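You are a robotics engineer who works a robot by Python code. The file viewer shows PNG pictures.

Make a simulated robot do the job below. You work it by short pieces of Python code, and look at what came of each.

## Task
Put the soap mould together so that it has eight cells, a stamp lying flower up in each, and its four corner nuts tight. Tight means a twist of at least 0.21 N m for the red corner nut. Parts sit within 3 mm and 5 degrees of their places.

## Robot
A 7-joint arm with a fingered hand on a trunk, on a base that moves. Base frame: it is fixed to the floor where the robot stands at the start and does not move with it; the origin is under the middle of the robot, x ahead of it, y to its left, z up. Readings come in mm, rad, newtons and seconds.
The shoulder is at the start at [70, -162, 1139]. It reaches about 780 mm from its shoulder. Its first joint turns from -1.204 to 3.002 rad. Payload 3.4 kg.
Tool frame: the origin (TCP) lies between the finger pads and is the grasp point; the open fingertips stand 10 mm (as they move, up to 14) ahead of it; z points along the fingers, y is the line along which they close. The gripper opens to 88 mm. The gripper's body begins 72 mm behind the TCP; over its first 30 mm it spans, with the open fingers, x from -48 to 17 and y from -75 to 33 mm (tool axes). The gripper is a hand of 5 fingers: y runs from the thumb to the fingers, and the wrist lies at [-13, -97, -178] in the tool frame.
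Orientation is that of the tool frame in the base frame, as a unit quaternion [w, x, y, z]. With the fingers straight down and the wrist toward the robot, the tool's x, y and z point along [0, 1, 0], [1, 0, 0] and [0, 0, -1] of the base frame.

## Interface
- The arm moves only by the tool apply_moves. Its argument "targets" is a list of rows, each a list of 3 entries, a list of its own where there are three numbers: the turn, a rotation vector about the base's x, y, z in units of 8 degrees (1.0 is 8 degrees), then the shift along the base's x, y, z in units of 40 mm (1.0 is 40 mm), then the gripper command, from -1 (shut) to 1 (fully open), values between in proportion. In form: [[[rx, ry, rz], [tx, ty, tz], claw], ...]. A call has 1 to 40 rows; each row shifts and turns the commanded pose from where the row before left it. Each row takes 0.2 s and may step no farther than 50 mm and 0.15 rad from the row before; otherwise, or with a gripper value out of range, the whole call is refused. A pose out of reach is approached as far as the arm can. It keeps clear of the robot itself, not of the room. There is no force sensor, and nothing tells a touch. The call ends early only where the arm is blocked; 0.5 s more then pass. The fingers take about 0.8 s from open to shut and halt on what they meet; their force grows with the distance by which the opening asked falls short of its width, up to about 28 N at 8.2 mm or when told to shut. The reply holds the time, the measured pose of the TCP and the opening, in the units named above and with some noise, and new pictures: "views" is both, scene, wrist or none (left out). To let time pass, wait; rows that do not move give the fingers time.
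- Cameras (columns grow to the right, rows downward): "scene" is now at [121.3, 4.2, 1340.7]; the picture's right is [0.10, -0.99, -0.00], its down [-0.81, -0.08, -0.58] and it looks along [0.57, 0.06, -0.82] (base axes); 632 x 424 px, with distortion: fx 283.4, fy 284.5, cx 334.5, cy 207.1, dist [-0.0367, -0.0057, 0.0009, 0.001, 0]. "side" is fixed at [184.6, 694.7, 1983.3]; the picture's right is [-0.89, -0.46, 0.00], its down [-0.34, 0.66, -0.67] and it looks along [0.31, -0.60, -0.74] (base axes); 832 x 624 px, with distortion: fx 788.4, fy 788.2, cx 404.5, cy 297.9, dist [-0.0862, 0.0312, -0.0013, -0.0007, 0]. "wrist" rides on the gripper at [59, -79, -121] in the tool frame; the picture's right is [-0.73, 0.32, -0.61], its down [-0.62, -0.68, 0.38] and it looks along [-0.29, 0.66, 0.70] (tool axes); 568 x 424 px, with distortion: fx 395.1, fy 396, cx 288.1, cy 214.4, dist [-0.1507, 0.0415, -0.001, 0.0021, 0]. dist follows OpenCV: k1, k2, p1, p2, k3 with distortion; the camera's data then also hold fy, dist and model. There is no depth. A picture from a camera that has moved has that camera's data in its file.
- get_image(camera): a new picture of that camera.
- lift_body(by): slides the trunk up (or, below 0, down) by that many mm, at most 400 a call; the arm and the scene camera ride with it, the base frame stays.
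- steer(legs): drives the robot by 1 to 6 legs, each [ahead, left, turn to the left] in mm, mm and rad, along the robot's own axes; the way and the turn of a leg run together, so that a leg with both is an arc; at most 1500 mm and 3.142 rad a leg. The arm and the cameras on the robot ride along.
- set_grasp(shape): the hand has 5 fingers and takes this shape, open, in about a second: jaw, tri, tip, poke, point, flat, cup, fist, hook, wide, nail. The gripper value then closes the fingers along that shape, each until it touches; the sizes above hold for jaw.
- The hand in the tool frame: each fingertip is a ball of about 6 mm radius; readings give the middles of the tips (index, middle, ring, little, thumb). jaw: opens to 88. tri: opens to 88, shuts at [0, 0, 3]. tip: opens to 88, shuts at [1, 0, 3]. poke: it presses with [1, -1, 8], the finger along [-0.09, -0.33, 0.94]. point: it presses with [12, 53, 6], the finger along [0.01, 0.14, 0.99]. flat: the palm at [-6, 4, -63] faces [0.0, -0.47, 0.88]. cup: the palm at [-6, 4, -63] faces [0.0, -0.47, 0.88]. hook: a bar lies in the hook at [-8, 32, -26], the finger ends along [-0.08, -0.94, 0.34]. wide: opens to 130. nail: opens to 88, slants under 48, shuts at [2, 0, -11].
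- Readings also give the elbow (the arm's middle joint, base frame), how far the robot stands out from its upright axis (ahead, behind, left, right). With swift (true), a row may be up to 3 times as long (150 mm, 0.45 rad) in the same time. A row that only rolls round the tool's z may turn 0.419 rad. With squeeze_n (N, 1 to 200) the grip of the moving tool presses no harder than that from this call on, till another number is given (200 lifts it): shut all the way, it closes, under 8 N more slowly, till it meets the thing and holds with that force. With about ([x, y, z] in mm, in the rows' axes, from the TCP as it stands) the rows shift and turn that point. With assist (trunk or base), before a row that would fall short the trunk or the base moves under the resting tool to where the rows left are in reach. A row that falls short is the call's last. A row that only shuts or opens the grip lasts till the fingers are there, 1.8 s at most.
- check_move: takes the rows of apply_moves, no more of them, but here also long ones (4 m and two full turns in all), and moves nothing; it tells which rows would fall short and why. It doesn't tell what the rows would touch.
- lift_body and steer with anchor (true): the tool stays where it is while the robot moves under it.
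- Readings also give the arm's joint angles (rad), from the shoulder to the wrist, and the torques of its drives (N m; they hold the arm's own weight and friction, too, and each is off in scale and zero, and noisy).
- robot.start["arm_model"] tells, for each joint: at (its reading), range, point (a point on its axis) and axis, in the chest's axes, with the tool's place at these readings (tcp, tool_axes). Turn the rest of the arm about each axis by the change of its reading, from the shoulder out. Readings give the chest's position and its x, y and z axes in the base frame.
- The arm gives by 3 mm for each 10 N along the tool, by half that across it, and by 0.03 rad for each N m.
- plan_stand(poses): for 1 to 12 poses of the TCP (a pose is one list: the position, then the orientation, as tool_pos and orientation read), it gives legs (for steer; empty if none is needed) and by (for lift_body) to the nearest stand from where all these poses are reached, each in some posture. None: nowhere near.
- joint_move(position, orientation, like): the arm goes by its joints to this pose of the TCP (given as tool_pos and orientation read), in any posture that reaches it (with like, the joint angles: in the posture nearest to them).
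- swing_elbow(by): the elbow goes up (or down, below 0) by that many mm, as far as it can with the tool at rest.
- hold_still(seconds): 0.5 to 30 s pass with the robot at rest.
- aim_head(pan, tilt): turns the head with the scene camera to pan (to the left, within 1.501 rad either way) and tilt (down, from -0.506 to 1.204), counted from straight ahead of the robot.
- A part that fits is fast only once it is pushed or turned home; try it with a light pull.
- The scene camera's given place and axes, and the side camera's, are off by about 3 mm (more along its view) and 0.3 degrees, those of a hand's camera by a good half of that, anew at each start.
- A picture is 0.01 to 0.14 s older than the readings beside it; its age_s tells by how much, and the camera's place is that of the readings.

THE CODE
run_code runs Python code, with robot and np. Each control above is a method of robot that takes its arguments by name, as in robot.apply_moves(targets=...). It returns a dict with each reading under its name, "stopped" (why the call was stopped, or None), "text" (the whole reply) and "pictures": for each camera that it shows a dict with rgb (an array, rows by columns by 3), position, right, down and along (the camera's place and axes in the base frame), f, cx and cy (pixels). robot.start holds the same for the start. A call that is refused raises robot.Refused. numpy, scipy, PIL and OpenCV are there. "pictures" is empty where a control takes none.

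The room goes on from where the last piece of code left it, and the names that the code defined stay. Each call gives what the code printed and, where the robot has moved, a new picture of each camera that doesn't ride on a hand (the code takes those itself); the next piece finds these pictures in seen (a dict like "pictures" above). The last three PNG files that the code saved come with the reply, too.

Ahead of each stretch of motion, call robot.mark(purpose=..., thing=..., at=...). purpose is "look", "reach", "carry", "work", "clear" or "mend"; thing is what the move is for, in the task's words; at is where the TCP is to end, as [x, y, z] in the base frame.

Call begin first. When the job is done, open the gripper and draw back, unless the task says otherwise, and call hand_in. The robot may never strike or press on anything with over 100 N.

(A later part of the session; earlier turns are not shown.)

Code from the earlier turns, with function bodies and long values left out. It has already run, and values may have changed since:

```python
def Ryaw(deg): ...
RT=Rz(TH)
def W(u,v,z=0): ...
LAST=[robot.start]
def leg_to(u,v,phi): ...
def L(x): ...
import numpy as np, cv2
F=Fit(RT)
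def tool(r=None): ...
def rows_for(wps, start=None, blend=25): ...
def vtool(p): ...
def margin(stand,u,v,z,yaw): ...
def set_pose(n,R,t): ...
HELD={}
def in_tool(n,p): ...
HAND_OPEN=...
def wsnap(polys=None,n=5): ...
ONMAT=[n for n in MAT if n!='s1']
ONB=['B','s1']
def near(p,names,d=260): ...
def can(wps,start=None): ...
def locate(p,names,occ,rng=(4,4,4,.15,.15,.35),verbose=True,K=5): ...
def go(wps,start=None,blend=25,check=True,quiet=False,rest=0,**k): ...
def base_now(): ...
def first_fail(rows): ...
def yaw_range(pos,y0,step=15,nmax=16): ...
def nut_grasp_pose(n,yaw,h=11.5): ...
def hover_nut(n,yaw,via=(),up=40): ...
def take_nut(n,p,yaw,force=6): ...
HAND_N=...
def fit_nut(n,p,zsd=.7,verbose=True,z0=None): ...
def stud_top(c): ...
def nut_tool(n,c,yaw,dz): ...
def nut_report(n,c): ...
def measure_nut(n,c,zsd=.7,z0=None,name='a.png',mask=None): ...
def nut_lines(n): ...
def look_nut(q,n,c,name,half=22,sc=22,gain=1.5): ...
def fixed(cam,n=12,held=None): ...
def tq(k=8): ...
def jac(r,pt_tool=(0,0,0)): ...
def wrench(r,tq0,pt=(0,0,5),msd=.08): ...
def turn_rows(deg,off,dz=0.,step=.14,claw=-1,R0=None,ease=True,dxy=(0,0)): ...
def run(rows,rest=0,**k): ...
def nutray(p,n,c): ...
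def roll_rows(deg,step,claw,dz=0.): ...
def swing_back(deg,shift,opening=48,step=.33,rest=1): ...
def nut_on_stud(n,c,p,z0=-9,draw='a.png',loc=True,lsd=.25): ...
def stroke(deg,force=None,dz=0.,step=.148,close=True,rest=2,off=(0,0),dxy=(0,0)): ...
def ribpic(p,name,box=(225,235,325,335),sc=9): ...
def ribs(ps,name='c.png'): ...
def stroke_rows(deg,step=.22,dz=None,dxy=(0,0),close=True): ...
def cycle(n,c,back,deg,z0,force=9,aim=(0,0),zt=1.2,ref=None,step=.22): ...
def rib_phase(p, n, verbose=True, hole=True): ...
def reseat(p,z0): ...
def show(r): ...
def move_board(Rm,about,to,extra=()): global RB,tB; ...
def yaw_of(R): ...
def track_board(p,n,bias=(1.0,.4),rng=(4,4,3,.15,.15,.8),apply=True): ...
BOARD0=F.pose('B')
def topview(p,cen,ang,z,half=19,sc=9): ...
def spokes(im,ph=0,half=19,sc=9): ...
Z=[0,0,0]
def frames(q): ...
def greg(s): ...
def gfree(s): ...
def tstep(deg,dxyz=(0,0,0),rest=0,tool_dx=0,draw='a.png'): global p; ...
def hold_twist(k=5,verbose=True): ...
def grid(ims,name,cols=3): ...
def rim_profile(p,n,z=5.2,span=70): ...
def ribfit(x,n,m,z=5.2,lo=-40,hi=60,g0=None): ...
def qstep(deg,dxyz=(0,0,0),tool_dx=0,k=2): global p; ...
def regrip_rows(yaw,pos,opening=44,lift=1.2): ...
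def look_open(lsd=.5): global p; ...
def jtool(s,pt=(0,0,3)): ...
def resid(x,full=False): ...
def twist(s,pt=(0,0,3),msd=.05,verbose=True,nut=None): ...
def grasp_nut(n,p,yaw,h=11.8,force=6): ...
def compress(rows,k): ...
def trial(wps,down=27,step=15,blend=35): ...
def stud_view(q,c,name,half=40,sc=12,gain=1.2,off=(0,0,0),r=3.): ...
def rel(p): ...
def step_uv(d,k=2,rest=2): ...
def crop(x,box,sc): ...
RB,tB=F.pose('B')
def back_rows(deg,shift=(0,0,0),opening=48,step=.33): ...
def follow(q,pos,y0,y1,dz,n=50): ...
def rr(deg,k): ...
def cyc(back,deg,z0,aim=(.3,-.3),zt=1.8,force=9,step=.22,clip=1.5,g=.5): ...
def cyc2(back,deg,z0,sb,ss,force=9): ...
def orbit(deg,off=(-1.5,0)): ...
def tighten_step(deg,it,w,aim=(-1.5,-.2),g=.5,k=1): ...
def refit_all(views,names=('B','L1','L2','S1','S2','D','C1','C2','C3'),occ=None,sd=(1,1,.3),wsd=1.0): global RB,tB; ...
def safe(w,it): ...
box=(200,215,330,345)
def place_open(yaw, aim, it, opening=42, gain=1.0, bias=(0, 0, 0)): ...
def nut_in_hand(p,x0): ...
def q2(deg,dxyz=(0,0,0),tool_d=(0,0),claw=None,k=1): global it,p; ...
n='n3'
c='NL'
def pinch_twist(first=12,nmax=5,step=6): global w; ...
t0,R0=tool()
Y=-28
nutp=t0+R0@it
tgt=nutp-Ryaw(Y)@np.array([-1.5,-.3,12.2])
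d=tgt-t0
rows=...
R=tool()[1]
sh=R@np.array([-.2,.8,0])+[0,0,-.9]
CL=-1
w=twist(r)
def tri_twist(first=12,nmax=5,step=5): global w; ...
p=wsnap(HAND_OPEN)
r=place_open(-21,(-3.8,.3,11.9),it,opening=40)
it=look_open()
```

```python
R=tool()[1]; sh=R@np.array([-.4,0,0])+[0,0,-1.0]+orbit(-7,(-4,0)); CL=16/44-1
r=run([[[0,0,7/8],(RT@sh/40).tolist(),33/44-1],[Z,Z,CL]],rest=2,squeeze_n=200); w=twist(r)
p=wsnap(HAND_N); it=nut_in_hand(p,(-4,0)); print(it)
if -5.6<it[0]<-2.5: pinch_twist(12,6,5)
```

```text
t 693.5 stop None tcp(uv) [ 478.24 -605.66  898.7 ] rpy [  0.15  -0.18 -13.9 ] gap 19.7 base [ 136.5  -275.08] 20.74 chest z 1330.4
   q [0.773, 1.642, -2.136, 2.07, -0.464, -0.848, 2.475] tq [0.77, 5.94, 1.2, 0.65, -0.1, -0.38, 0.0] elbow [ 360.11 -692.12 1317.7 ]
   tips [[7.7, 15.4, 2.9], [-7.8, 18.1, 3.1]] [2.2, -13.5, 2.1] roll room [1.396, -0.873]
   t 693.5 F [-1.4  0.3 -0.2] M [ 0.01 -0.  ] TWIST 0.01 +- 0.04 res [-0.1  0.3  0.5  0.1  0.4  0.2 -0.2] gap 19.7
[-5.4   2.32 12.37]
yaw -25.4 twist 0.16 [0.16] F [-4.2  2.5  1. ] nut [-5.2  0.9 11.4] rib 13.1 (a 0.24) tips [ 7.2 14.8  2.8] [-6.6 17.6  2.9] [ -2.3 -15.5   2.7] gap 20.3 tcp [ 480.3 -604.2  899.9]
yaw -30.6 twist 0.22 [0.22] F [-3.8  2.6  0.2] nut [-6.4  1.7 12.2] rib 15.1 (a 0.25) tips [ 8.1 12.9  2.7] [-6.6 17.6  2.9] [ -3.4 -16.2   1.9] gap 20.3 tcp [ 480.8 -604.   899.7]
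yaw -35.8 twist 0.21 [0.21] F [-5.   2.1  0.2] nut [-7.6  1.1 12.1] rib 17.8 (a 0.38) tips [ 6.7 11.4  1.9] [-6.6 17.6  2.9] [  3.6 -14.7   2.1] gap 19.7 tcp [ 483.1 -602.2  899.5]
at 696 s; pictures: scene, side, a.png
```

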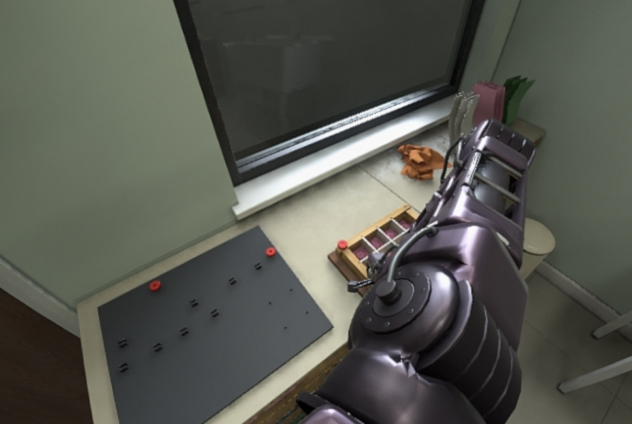

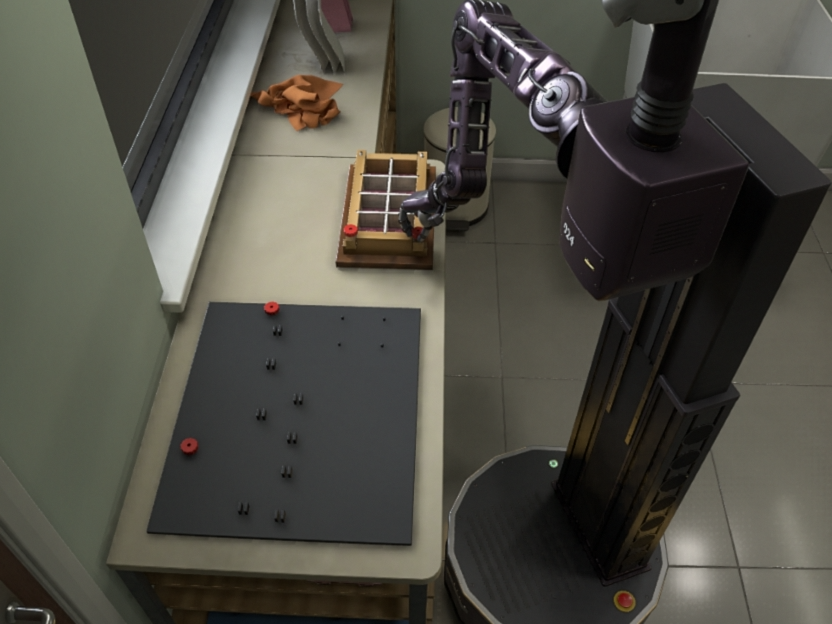

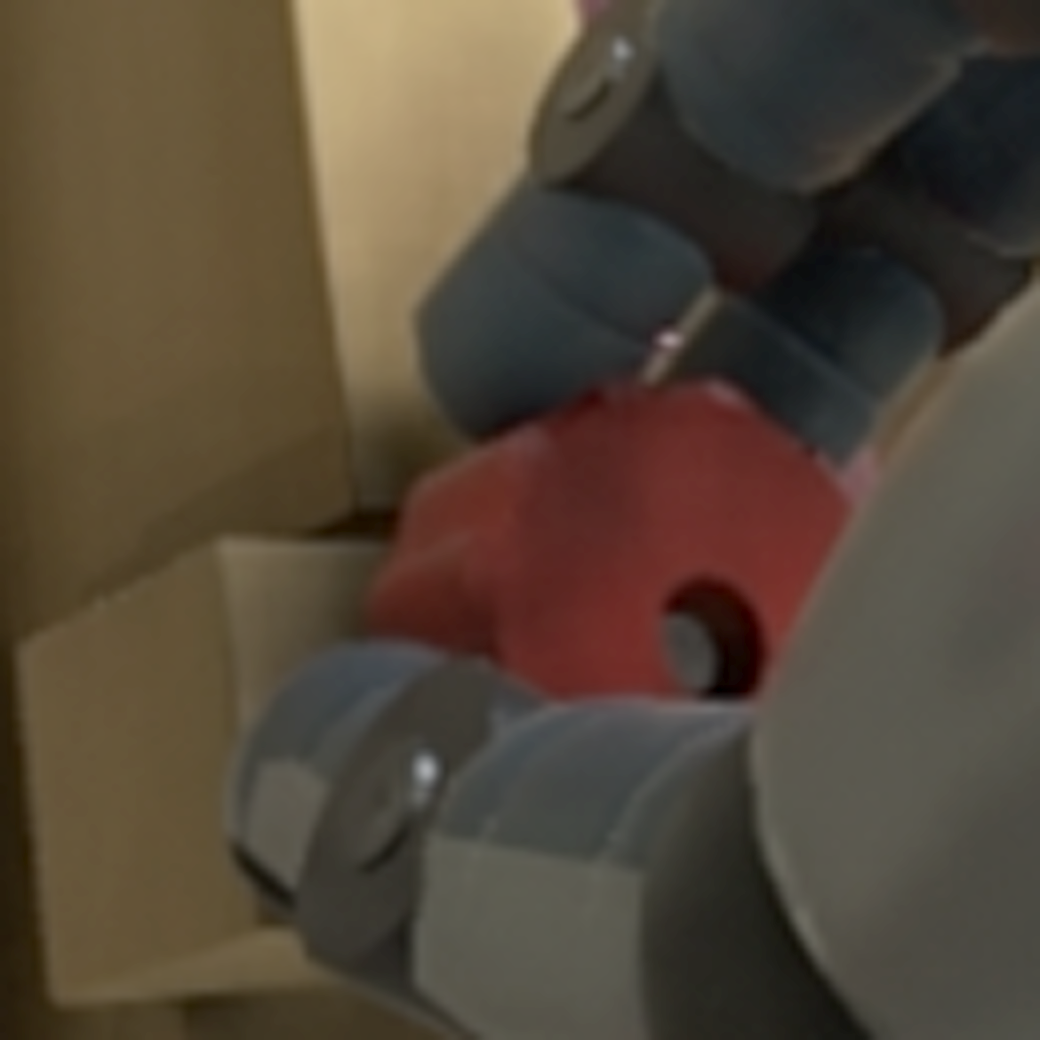

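```python
robot.mark(purpose='clear',thing='corner nut',at=L(W(*(tool()[0]+[0,0,40]))))
r=run([[Z,Z,46/44-1]]); twist(r)
p=wsnap(HAND_OPEN); track_board(p,n,bias=(.6,0)); it=look_open()
set_pose(n,np.eye(3),stud_top(c)+[0,0,-12.4]); ONB.append(n); pNL=p
print({k:stud_top(k).round(1) for k in('NL','FL','NR','FR')},tB-BOARD0[1],ONMAT,F.pose('n1')[1],F.pose('n4')[1])
b,phi=base_now()
for dz in (-60,-40,-20,0,20,40):
    print(dz,[ (y,margin((b[0],b[1],phi,dz),852.6,-134.9,839,y),margin((b[0],b[1],phi,dz),852.6,-134.9,880,y)) for y in (-15,0,10,20,35)])
```

```text
t 697.5 stop None tcp(uv) [ 480.79 -605.64  899.4 ] rpy [  0.05  -0.48 -36.06] gap 46.1 base [ 136.5  -275.08] 20.74 chest z 1330.9
   q [0.791, 1.574, -2.089, 2.128, -0.124, -1.094, 2.566] tq [1.61, 4.9, 1.48, 1.5, -0.35, -0.23, 0.02] elbow [ 373.28 -685.92 1305.1 ]
   tips [[7.0, 28.5, 4.1], [-7.1, 28.3, 2.9]] [0.3, -29.7, 1.6] roll room [1.047, -1.222]
   t 697.5 F [0.1 0.3 0.6] M [-0. -0.] TWIST -0.01 +- 0.04 res [-0.2 -0.2  0.2  0.   0.1 -0.1 -0.1] gap 46.1
track [287, 287, 287, 287, 287, 286, 285] med 0.21 board moved at the hand [ 0.31  1.44 -0.02] turn 0.01
locate [287, 287, 287, 287, 287] n=709 med 0.20 inl 0.82 [ 0.6  -0.06  0.09  0.04  0.01 -0.  ] sd [0.15 0.14 0.15]
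   nut [45, 45, 44, 44, 44] n=72 med 0.19 off tip [  0.18  -0.54 -12.34] sd [0.15 0.34 0.43] in tool [-4.32  0.44 11.62] vtool [ 482.63 -605.88  898.31]
   ribs open [14.32  0.32  0.33]
{'NL': array([ 480.3, -609.1,  899. ]), 'FL': array([ 616.3, -610.6,  899. ]), 'NR': array([ 477.5, -865.2,  899. ]), 'FR': array([ 613.4, -866.7,  899. ])} [-8.02 18.84  0.  ] ['n1', 'n4', 'mat'] [ 852.59 -134.85  827.53] [ 759.42 -449.32  827.53]
-60 [(-15, 0.25, 0.25), (0, 0.25, 0.25), (10, 0.25, 0.25), (20, 0.25, 0.25), (35, 0.25, 0.25)]
-40 [(-15, 0, 0.25), (0, 0.25, 0.25), (10, 0.25, 0.25), (20, 0.25, 0.25), (35, 0.25, 0.25)]
-20 [(-15, 0, 0.25), (0, 0.25, 0.25), (10, 0.25, 0.25), (20, 0.25, 0.25), (35, 0.25, 0.25)]
0 [(-15, 0, 0), (0, 0.25, 0.25), (10, 0.25, 0.25), (20, 0.25, 0.25), (35, 0.25, 0.25)]
20 [(-15, 0, 0), (0, 0, 0.25), (10, 0.25, 0.25), (20, 0.25, 0.25), (35, 0, 0.25)]
40 [(-15, 0, 0), (0, 0, 0.25), (10, 0, 0.25), (20, 0, 0.25), (35, 0, 0.25)]
at 698 s; pictures: scene, side
```

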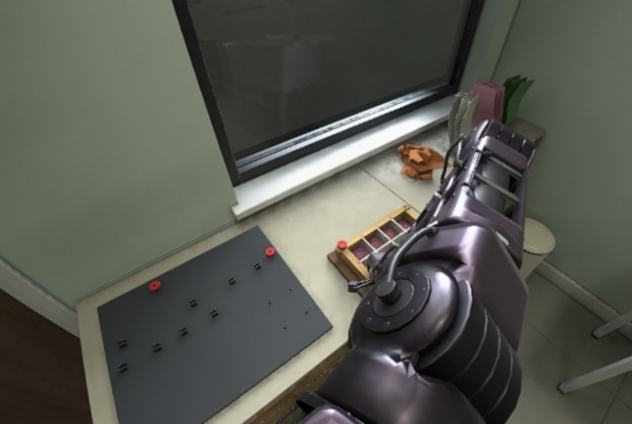

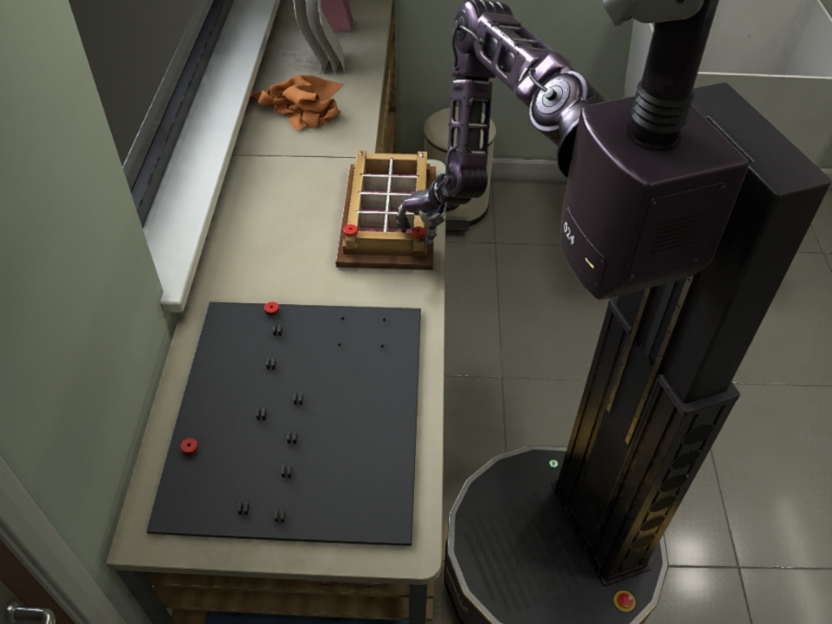

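```python
n='n1'; Y=14; DZ=222; tg,Rg=nut_grasp_pose(n,Y); t0,R0=tool()
wps=[(t0+[0,0,35],R0,None,18),((560,-500,1000),Ryaw(-20),None,45),((740,-260,1110),Ryaw(5),42,45),(tg+[0,0,48+DZ],Rg,42,40)]
print(can(wps+[(tg+[0,0,DZ-3],Rg,42)]), len(rows_for(wps,None,60)[0]))
```

```text
every row is in reach 19
at 698 s; pictures: scene, side
```

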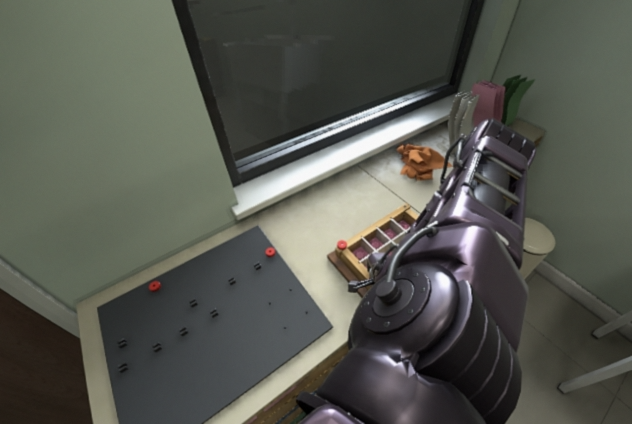

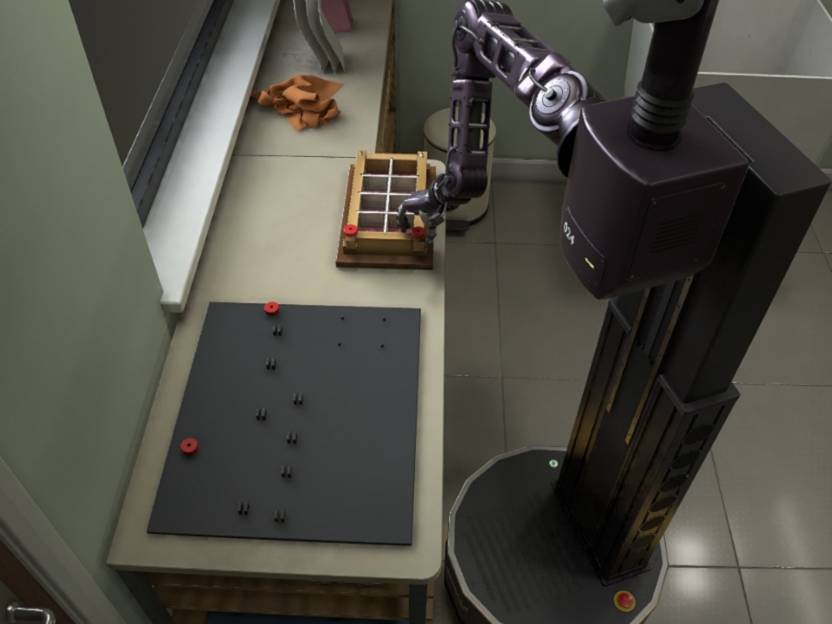

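```python
robot.mark(purpose='reach',thing='corner nut',at=L(W(*tg)))
r=go(wps,blend=60)
assert not r['stopped'] and np.linalg.norm(tool()[0]-wps[-1][0])<8
r=robot.lift_body(by=float(tg[2]+46-tool()[0][2])); show(r)
p=wsnap(HAND_OPEN); nm=near(p,ONMAT,450); locate(p,nm,nm,K=3,rng=(4,4,2,.1,.1,.2)); a0=F.pose(n)[1]
F.solve([(p,[n],nm)],[n+'.u',n+'.v'],rads=(3,2,1.5),verbose=False,step=2); print(n,'refit',F.pose(n)[1]-a0,'tool off',vtool(p)[0]-tg,in_tool(n,p)[1])
F.draw(p,nm,'a.png',occ=nm,gain=1.3,sc=1.8)
```

```text
t 701.8 stop None tcp(uv) [ 854.23 -138.22 1112.7 ] rpy [ 0.12  0.56 14.33] gap 42.1 base [ 136.5  -275.08] 20.74 chest z 1338.8
   q [1.477, 0.264, -1.55, 0.712, 1.122, -0.976, 0.693] tq [15.06, -0.54, 2.83, 0.14, -0.43, 0.36, 0.05] elbow [ 565.71 -338.32 1308.1 ]
t 705.0 stop None tcp(uv) [ 854.73 -136.46  883.5 ] rpy [-0.04  0.36 14.08] gap 42.1 base [ 136.5  -275.08] 20.74 chest z 1109.7
   q [1.484, 0.262, -1.56, 0.712, 1.129, -0.976, 0.696] tq [15.04, -0.46, 2.88, -0.06, -0.36, 0.38, 0.04] elbow [ 563.41 -339.68 1084.1 ]
locate [51, 51, 51] n=139 med 0.20 inl 0.88 [-0.14  0.07 -0.69 -0.05  0.08  0.13] sd [0.31 0.36 0.26]
n1 refit [-0.28 -0.03  0.  ] tool off [ 0.48 -1.77 44.93] [ 1.85 -0.86 56.44]
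at 705 s; pictures: scene, side, a.png
```

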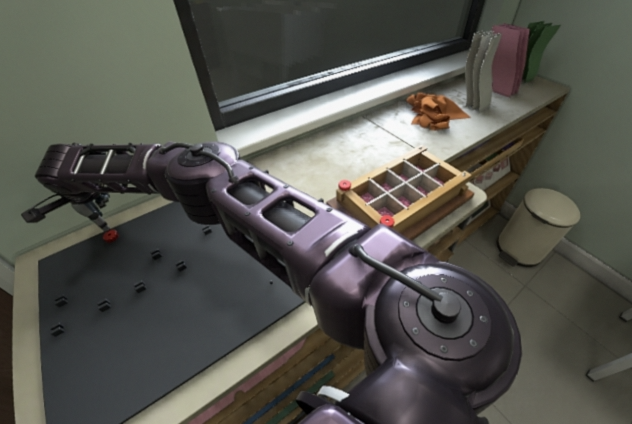

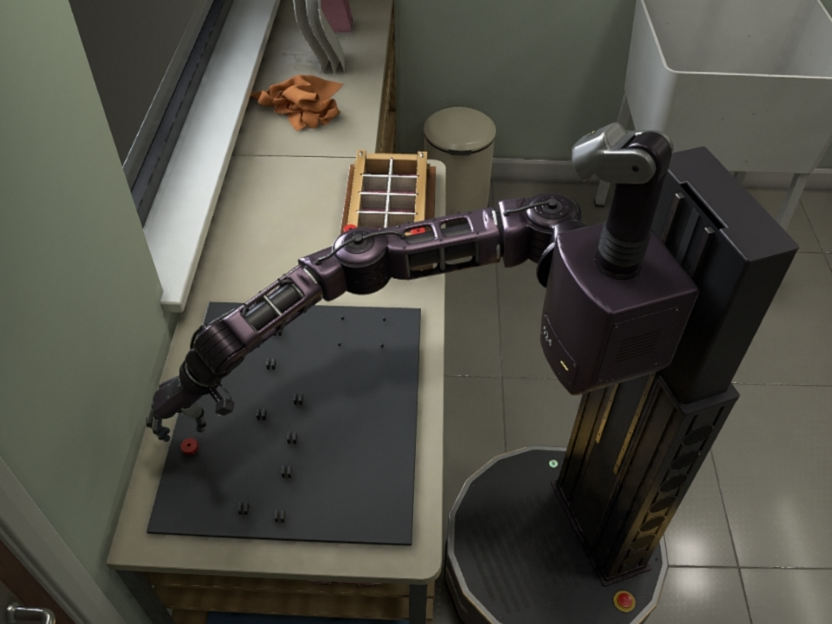

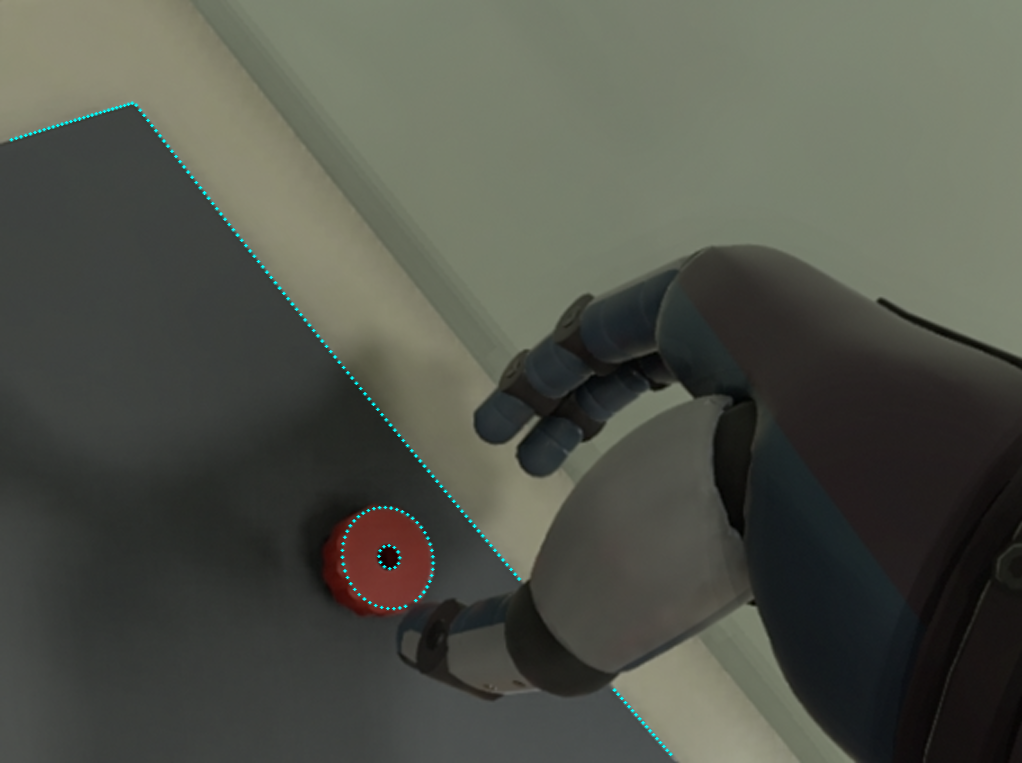

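```python
q,pG=grasp_nut(n,p,Y)
r=LAST[0]
if r['finger_gap']>23.5: r=robot.hold_still(seconds=.5); show(r); pG=wsnap(HAND_N)
z_grip=HELD[n][1][2]; fit_nut(n,pG,zsd=.3); F.draw(pG,[n],'a.png',occ=[n],gain=1.3)
```

```text
t 707.5 stop None tcp(uv) [ 851.61 -133.45  838.4 ] rpy [-0.01 -0.26 14.23] gap 41.8 base [ 136.5  -275.08] 20.74 chest z 1109.7
   q [1.4, 0.241, -1.566, 0.679, 1.072, -0.89, 0.731] tq [14.1, 0.33, 2.62, 0.59, -0.41, 0.28, 0.03] elbow [ 558.9 -338.  1059.6]
   before closing: nut in tool [-1.37  1.14 11.23] reading z 10.899999999999977
t 709.3 stop None tcp(uv) [ 850.98 -133.6   838.1 ] rpy [-0.05 -0.15 14.23] gap 20.8 base [ 136.5  -275.08] 20.74 chest z 1109.7
   q [1.4, 0.243, -1.564, 0.681, 1.072, -0.892, 0.73] tq [14.5, -0.04, 2.39, 0.43, -0.3, 0.28, 0.03] elbow [ 556.64 -335.51 1056.8 ]
   tips [[7.2, 14.8, 3.1], [-7.7, 14.6, 3.1]] [0.0, -18.7, 3.0]
nut [14, 13, 13, 13, 8] n=39 med 0.39 bottom in tool [-0.62 -0.86 11.22] axis tilt [ 0.53 -0.89] sd [0.34 0.41 0.3  1.36 0.74]
at 709 s; pictures: scene, side, a.png
```

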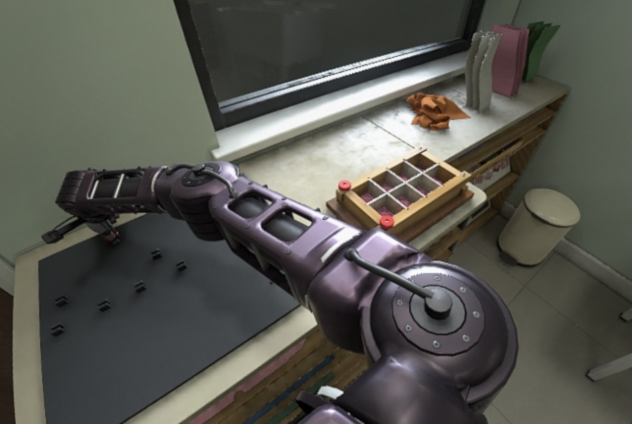

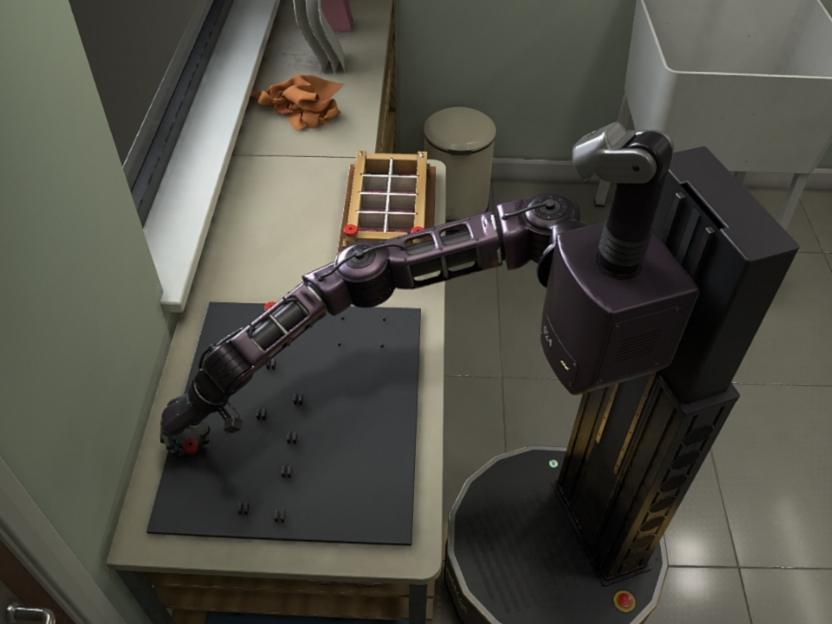

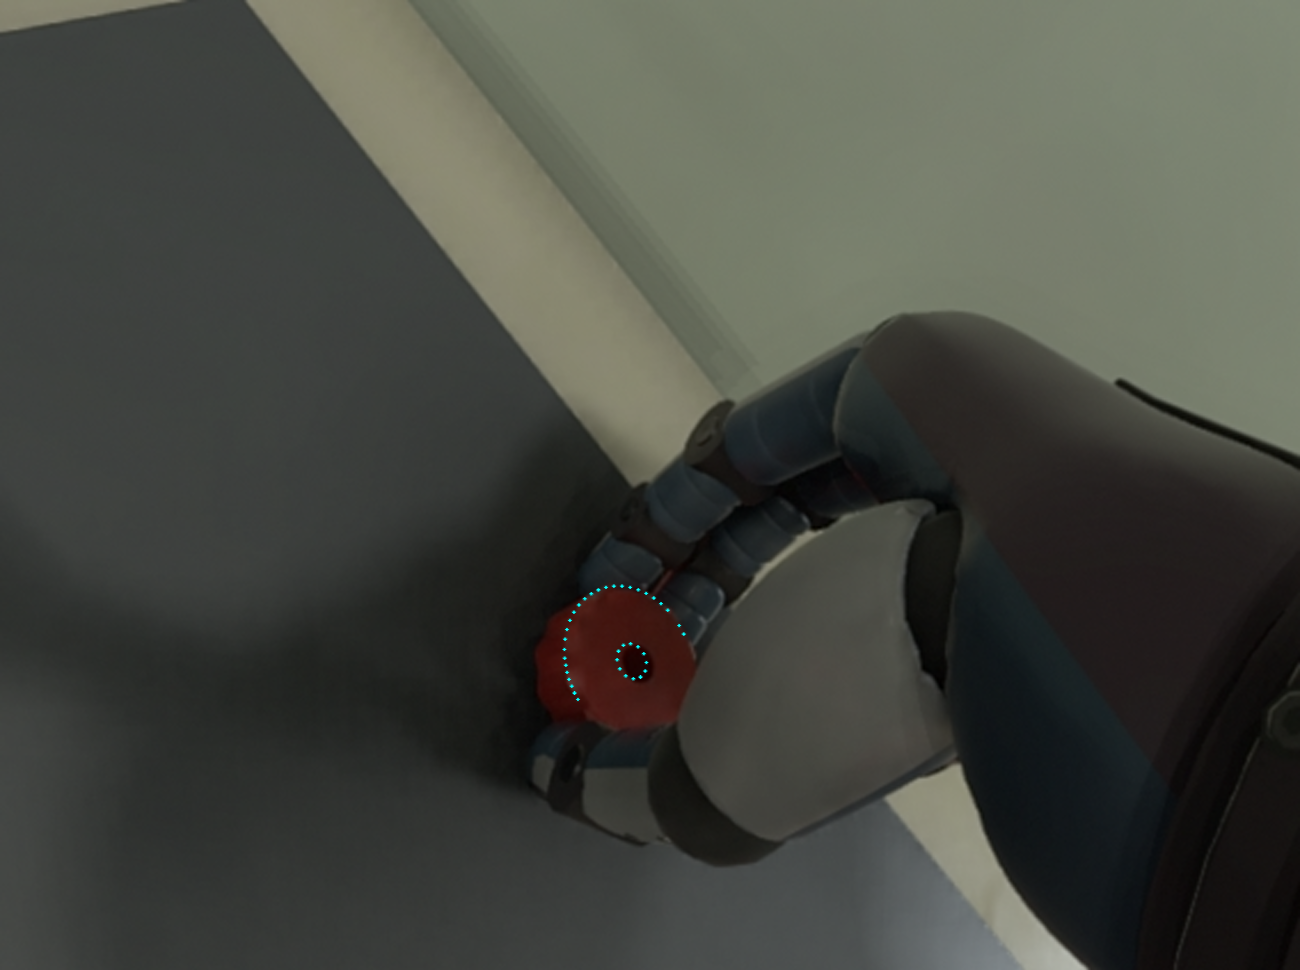

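```python
c='NR'; b,phi=base_now(); ST=(118,-520,20.7); UP=205
off=np.array([b[0]-ST[0],b[1]-ST[1],-UP])   # virtual shift of a later pose into the present stand
t0,R0=tool(); w1=[(t0+[-4,0,30],R0,None,15),((740,-250,925),Ryaw(3),None),((610,-400,935),Ryaw(-15),None)]
print(can(w1))
def trial2(wlist,down=27,step=10):
    rows=compress(rows_for(wlist,None,35)[0],3)+[[Z,[0,0,-down/40],-1]]; m=40-len(rows); k,why=first_fail(rows+[[[0,0,-step/8],Z,-1]]*m)
    return len(rows),('>=%d'%(m*step) if k is None else (k-1-len(rows))*step),why
for Y in (120,150,180,210,235):
    t1,R1=nut_tool(n,c,Y,19)
    w2=[(t1+off+[50,90,75],Ryaw(-15),None),(t1+off+[10,15,35],Ryaw(20),None),(t1+off+[0,0,22],Ryaw(Y/2+10),None),(t1+off,R1,None,18)]
    print(Y,trial2(w1+w2,step=20))
```

```text
every row is in reach
120 (13, -180, '(row 5: joint 3, 6 at its end (1 is at the shoulder); short ')
150 (14, -200, '(row 5: joint 3, 6 at its end (1 is at the shoulder); short ')
180 (16, -240, '(row 5: joint 3, 6 at its end (1 is at the shoulder); short ')
210 (17, -260, '(row 5: joint 3, 6 at its end (1 is at the shoulder); short ')
235 (18, -280, '(row 5: joint 3, 6 at its end (1 is at the shoulder); short ')
at 709 s; pictures: scene, side
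```

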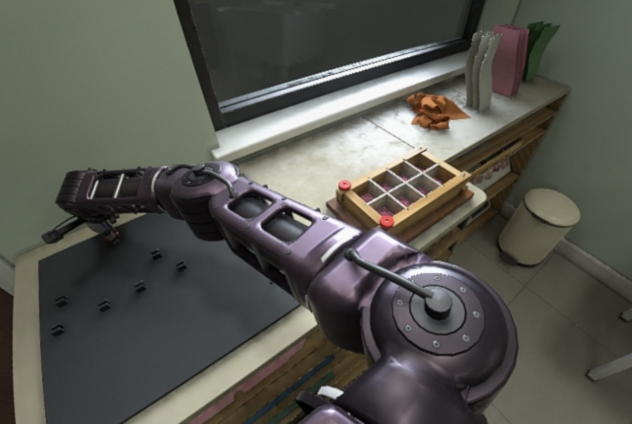

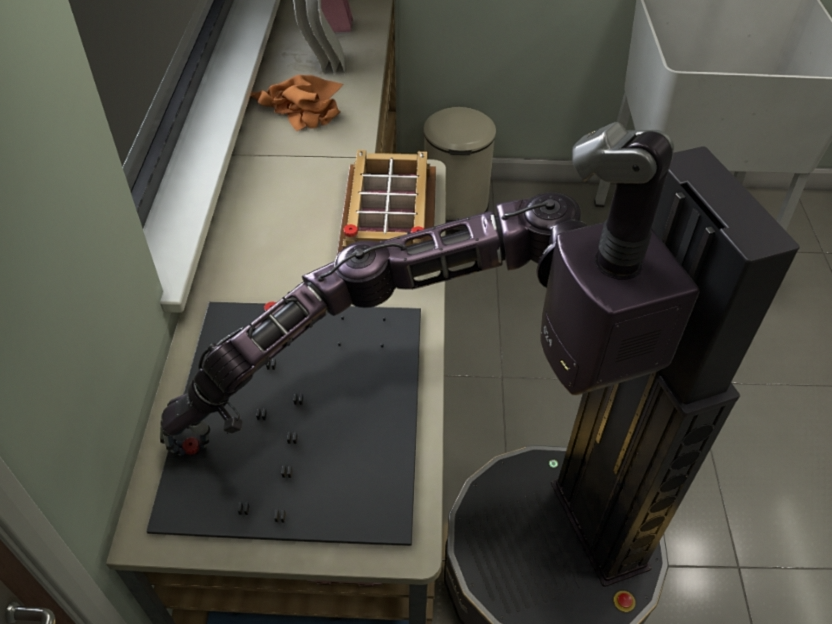

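```python
w1=[(t0+[-4,0,30],R0,None,15),((770,-270,900),Ryaw(8),None)]
print(can(w1))
for ym,via in ((0,(150,130,70)),(-10,(120,100,55)),(-20,(120,100,55)),(10,(100,60,50))):
  for Y in (150,230):
    t1,R1=nut_tool(n,c,Y,19)
    w2=[(t1+off+via,Ryaw(ym),None),(t1+off+[10,15,32],Ryaw(20),None),(t1+off+[0,0,22],Ryaw(Y/2+10),None),(t1+off,R1,None,18)]
    print(ym,via,Y,trial2(w1+w2,step=20))
```

```text
every row is in reach
0 (150, 130, 70) 150 (13, 260, '(row 27: joint 6, 7 at its end (1 is at the shoulder); short')
0 (150, 130, 70) 230 (17, 340, '(row 35: joint 6, 7 at its end (1 is at the shoulder); short')
-10 (120, 100, 55) 150 (13, 260, '(row 27: joint 6, 7 at its end (1 is at the shoulder); short')
-10 (120, 100, 55) 230 (17, 340, '(row 35: joint 6, 7 at its end (1 is at the shoulder); short')
-20 (120, 100, 55) 150 (14, 260, '(row 28: joint 6, 7 at its end (1 is at the shoulder); short')
-20 (120, 100, 55) 230 (17, 340, '(row 35: joint 6, 7 at its end (1 is at the shoulder); short')
10 (100, 60, 50) 150 (13, 260, '(row 27: joint 6, 7 at its end (1 is at the shoulder); short')
10 (100, 60, 50) 230 (17, 340, '(row 35: joint 6, 7 at its end (1 is at the shoulder); short')
at 709 s; pictures: scene, side
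```

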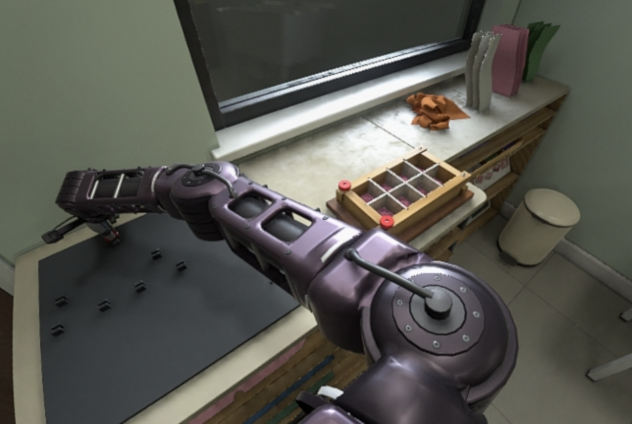

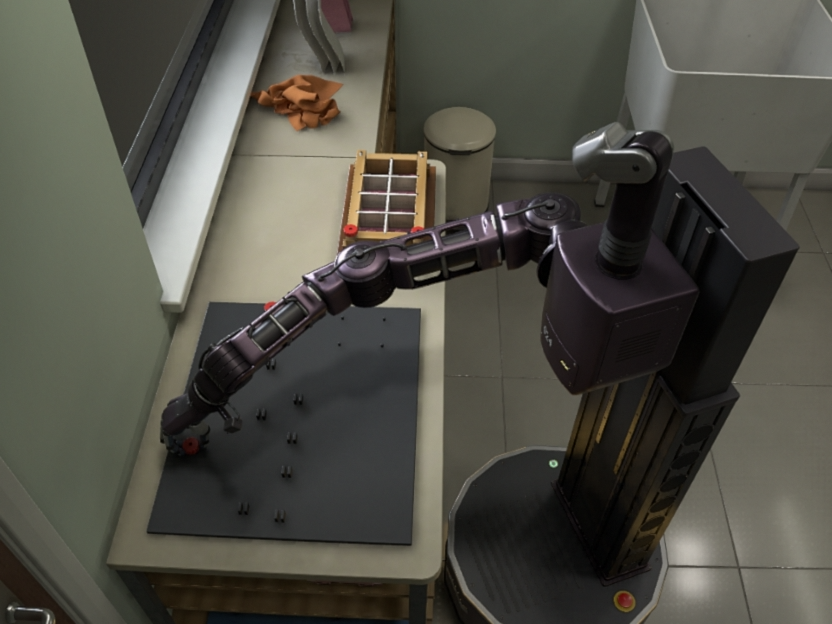

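```python
t1,R1=nut_tool(n,c,150,19)
robot.mark(purpose='carry',thing='corner nut',at=L(W(*t1)))
r=go(w1,blend=30); assert not r['stopped'] and r['finger_gap']>15
r=robot.lift_body(by=float(1139+178-r['chest position'][2])); show(r)
r=robot.steer(legs=[leg_to(*ST)]); show(r); print(r['stopped'])
p=wsnap(HAND_N); fit_nut(n,p,zsd=.4,z0=z_grip); F.draw(p,ONB+[n],'a.png',occ=ONB+[n],gain=1.15)
```

```text
t 711.4 stop None tcp(uv) [ 769.98 -270.46  899.5 ] rpy [-0.3  -0.16  7.67] gap 19.0 base [ 136.5  -275.08] 20.74 chest z 1113.7
   q [1.504, 0.857, -1.59, 1.658, 0.93, -1.199, 1.155] tq [11.62, -0.31, 4.6, 0.12, -0.44, 0.17, 0.0] elbow [ 545.9  -518.98 1096.3 ]
t 714.3 stop None tcp(uv) [ 771.05 -270.53 1102.6 ] rpy [-0.26 -0.01  7.77] gap 17.5 base [ 136.5  -275.08] 20.74 chest z 1318.4
   q [1.504, 0.855, -1.595, 1.653, 0.932, -1.196, 1.155] tq [12.15, -0.25, 4.62, -0.16, -0.44, 0.15, 0.0] elbow [ 543.09 -520.97 1301.4 ]
t 716.6 stop None tcp(uv) [ 753.22 -515.82 1102.2 ] rpy [ 0.05 -0.1   7.93] gap 17.7 base [ 119.37 -516.73] 20.62 chest z 1316.2
   q [1.503, 0.857, -1.593, 1.655, 0.934, -1.194, 1.155] tq [12.04, -0.45, 4.6, 0.58, -0.63, 0.17, 0.07] elbow [ 528.12 -766.51 1303.4 ]
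None
nut [44, 44, 44, 44, 44] n=60 med 0.19 bottom in tool [-1.43 -1.74 11.37] axis tilt [-1.33  1.05] sd [0.34 0.26 0.37 0.74 0.45]
at 717 s; pictures: scene, side, a.png
```

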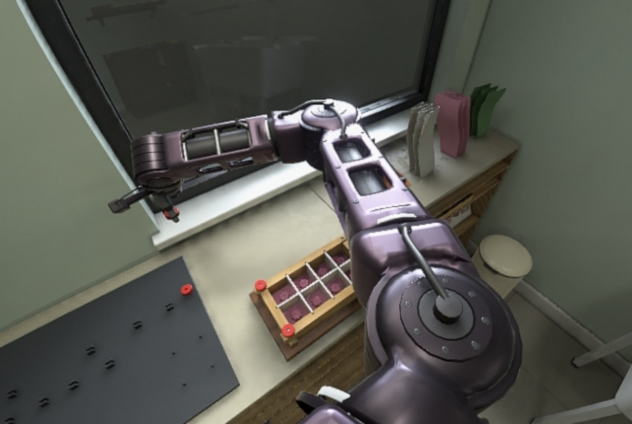

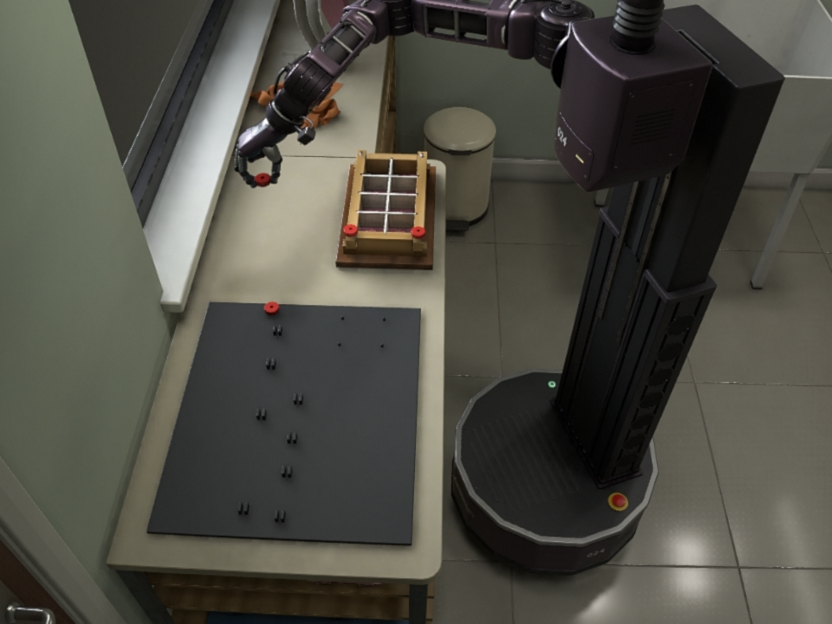

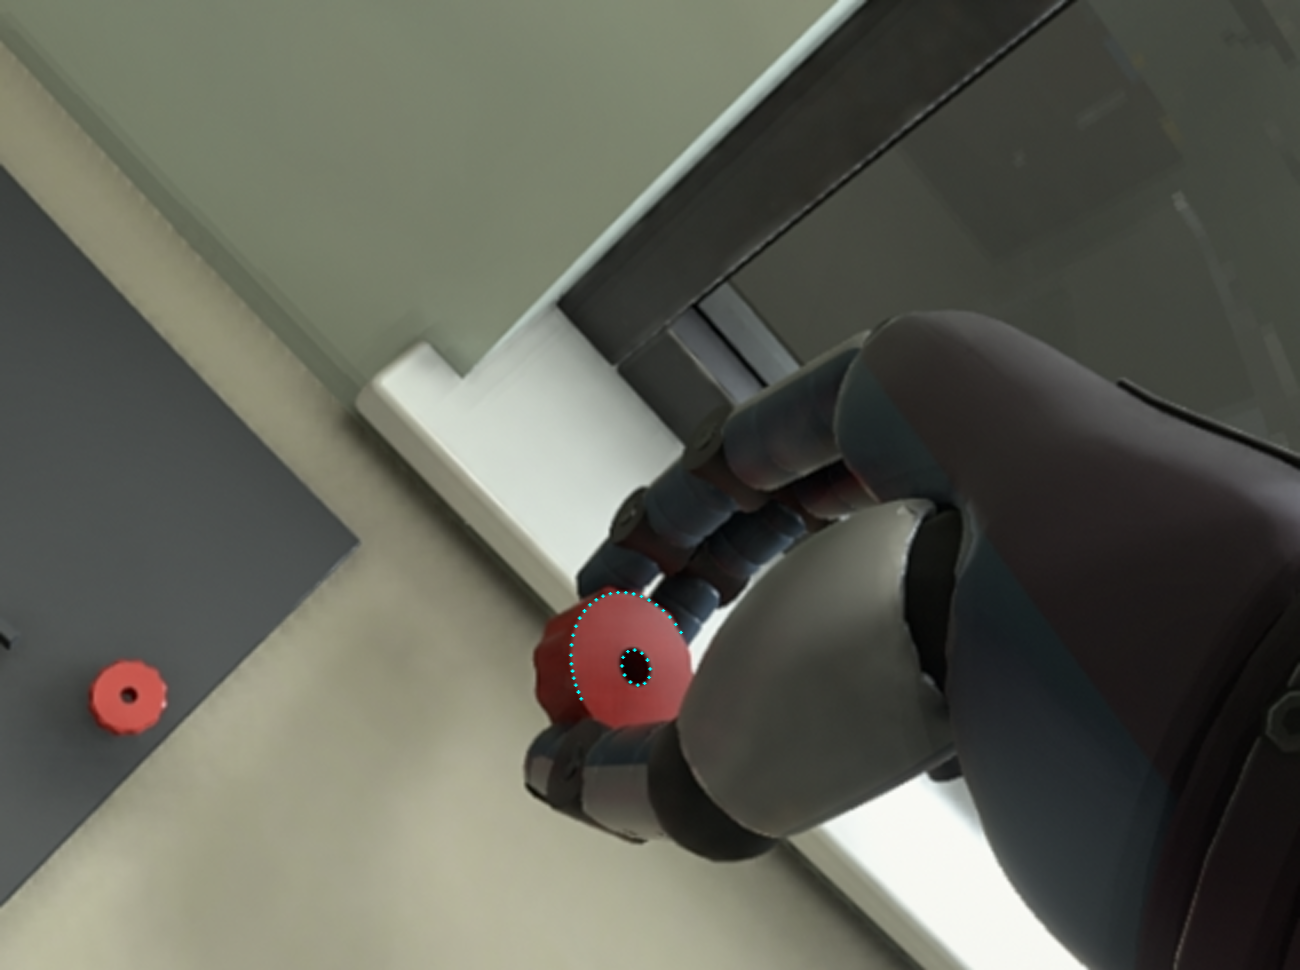

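```python
Y=228; t1,R1=nut_tool(n,c,Y,19)
w2=[(t1+[130,120,62],Ryaw(0),None,45),(t1+[20,25,32],Ryaw(40),None,45,.148),(t1+[0,0,20],Ryaw(135),None,45,.148),(t1,R1,None,18,.148)]
print(trial2(w2,step=15),len(rows_for(w2,None,40)[0]))
rows=rows_for(w2,None,40)[0]; print(first_fail(rows[:40]))
robot.mark(purpose='carry',thing='corner nut',at=L(W(*t1)))
r=go(w2,blend=40,rest=2); print('out of reach' in r['text'])
p=measure_nut(n,c,z0=z_grip); twist(r); stud_view(p,c,'b.png')
```

```text
(13, 330, '(row 36: joint 6, 7 at its end (1 is at the shoulder); short') 35
(None, '')
t 724.9 stop None tcp(uv) [ 475.17 -867.04  929.5 ] rpy [   0.05    0.47 -131.78] gap 19.8 base [ 119.33 -516.82] 20.62 chest z 1320.5
   q [1.658, 1.445, -2.505, 1.881, -1.84, 1.412, 0.063] tq [4.4, -0.65, 2.62, 0.48, 0.05, 0.39, 0.05] elbow [ 403.11 -907.72 1301.3 ]
False
nut [35, 35, 35, 35, 35] n=50 med 0.20 bottom in tool [-2.34 -1.21 11.17] axis tilt [-0.72  0.92] sd [0.58 0.25 0.58 0.87 0.6 ]
locate [129, 129, 128, 128, 55] n=405 med 0.29 inl 0.71 [-0.11 -1.94 -4.73  0.02 -0.13  0.03] sd [0.18 0.21 0.16]
   nut bottom off stud tip (board axes) [-1.87  0.12 13.55] tilt [-1.48 -0.38]
   t 724.9 F [ 0.2 -0.  -0.6] M [ 0.   -0.01] TWIST 0.03 +- 0.04 res [ 0.3  0.6  0.1 -0.4  0.2 -0.1 -0.2] gap 19.8
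at 725 s; pictures: scene, side, a.png, b.png
```

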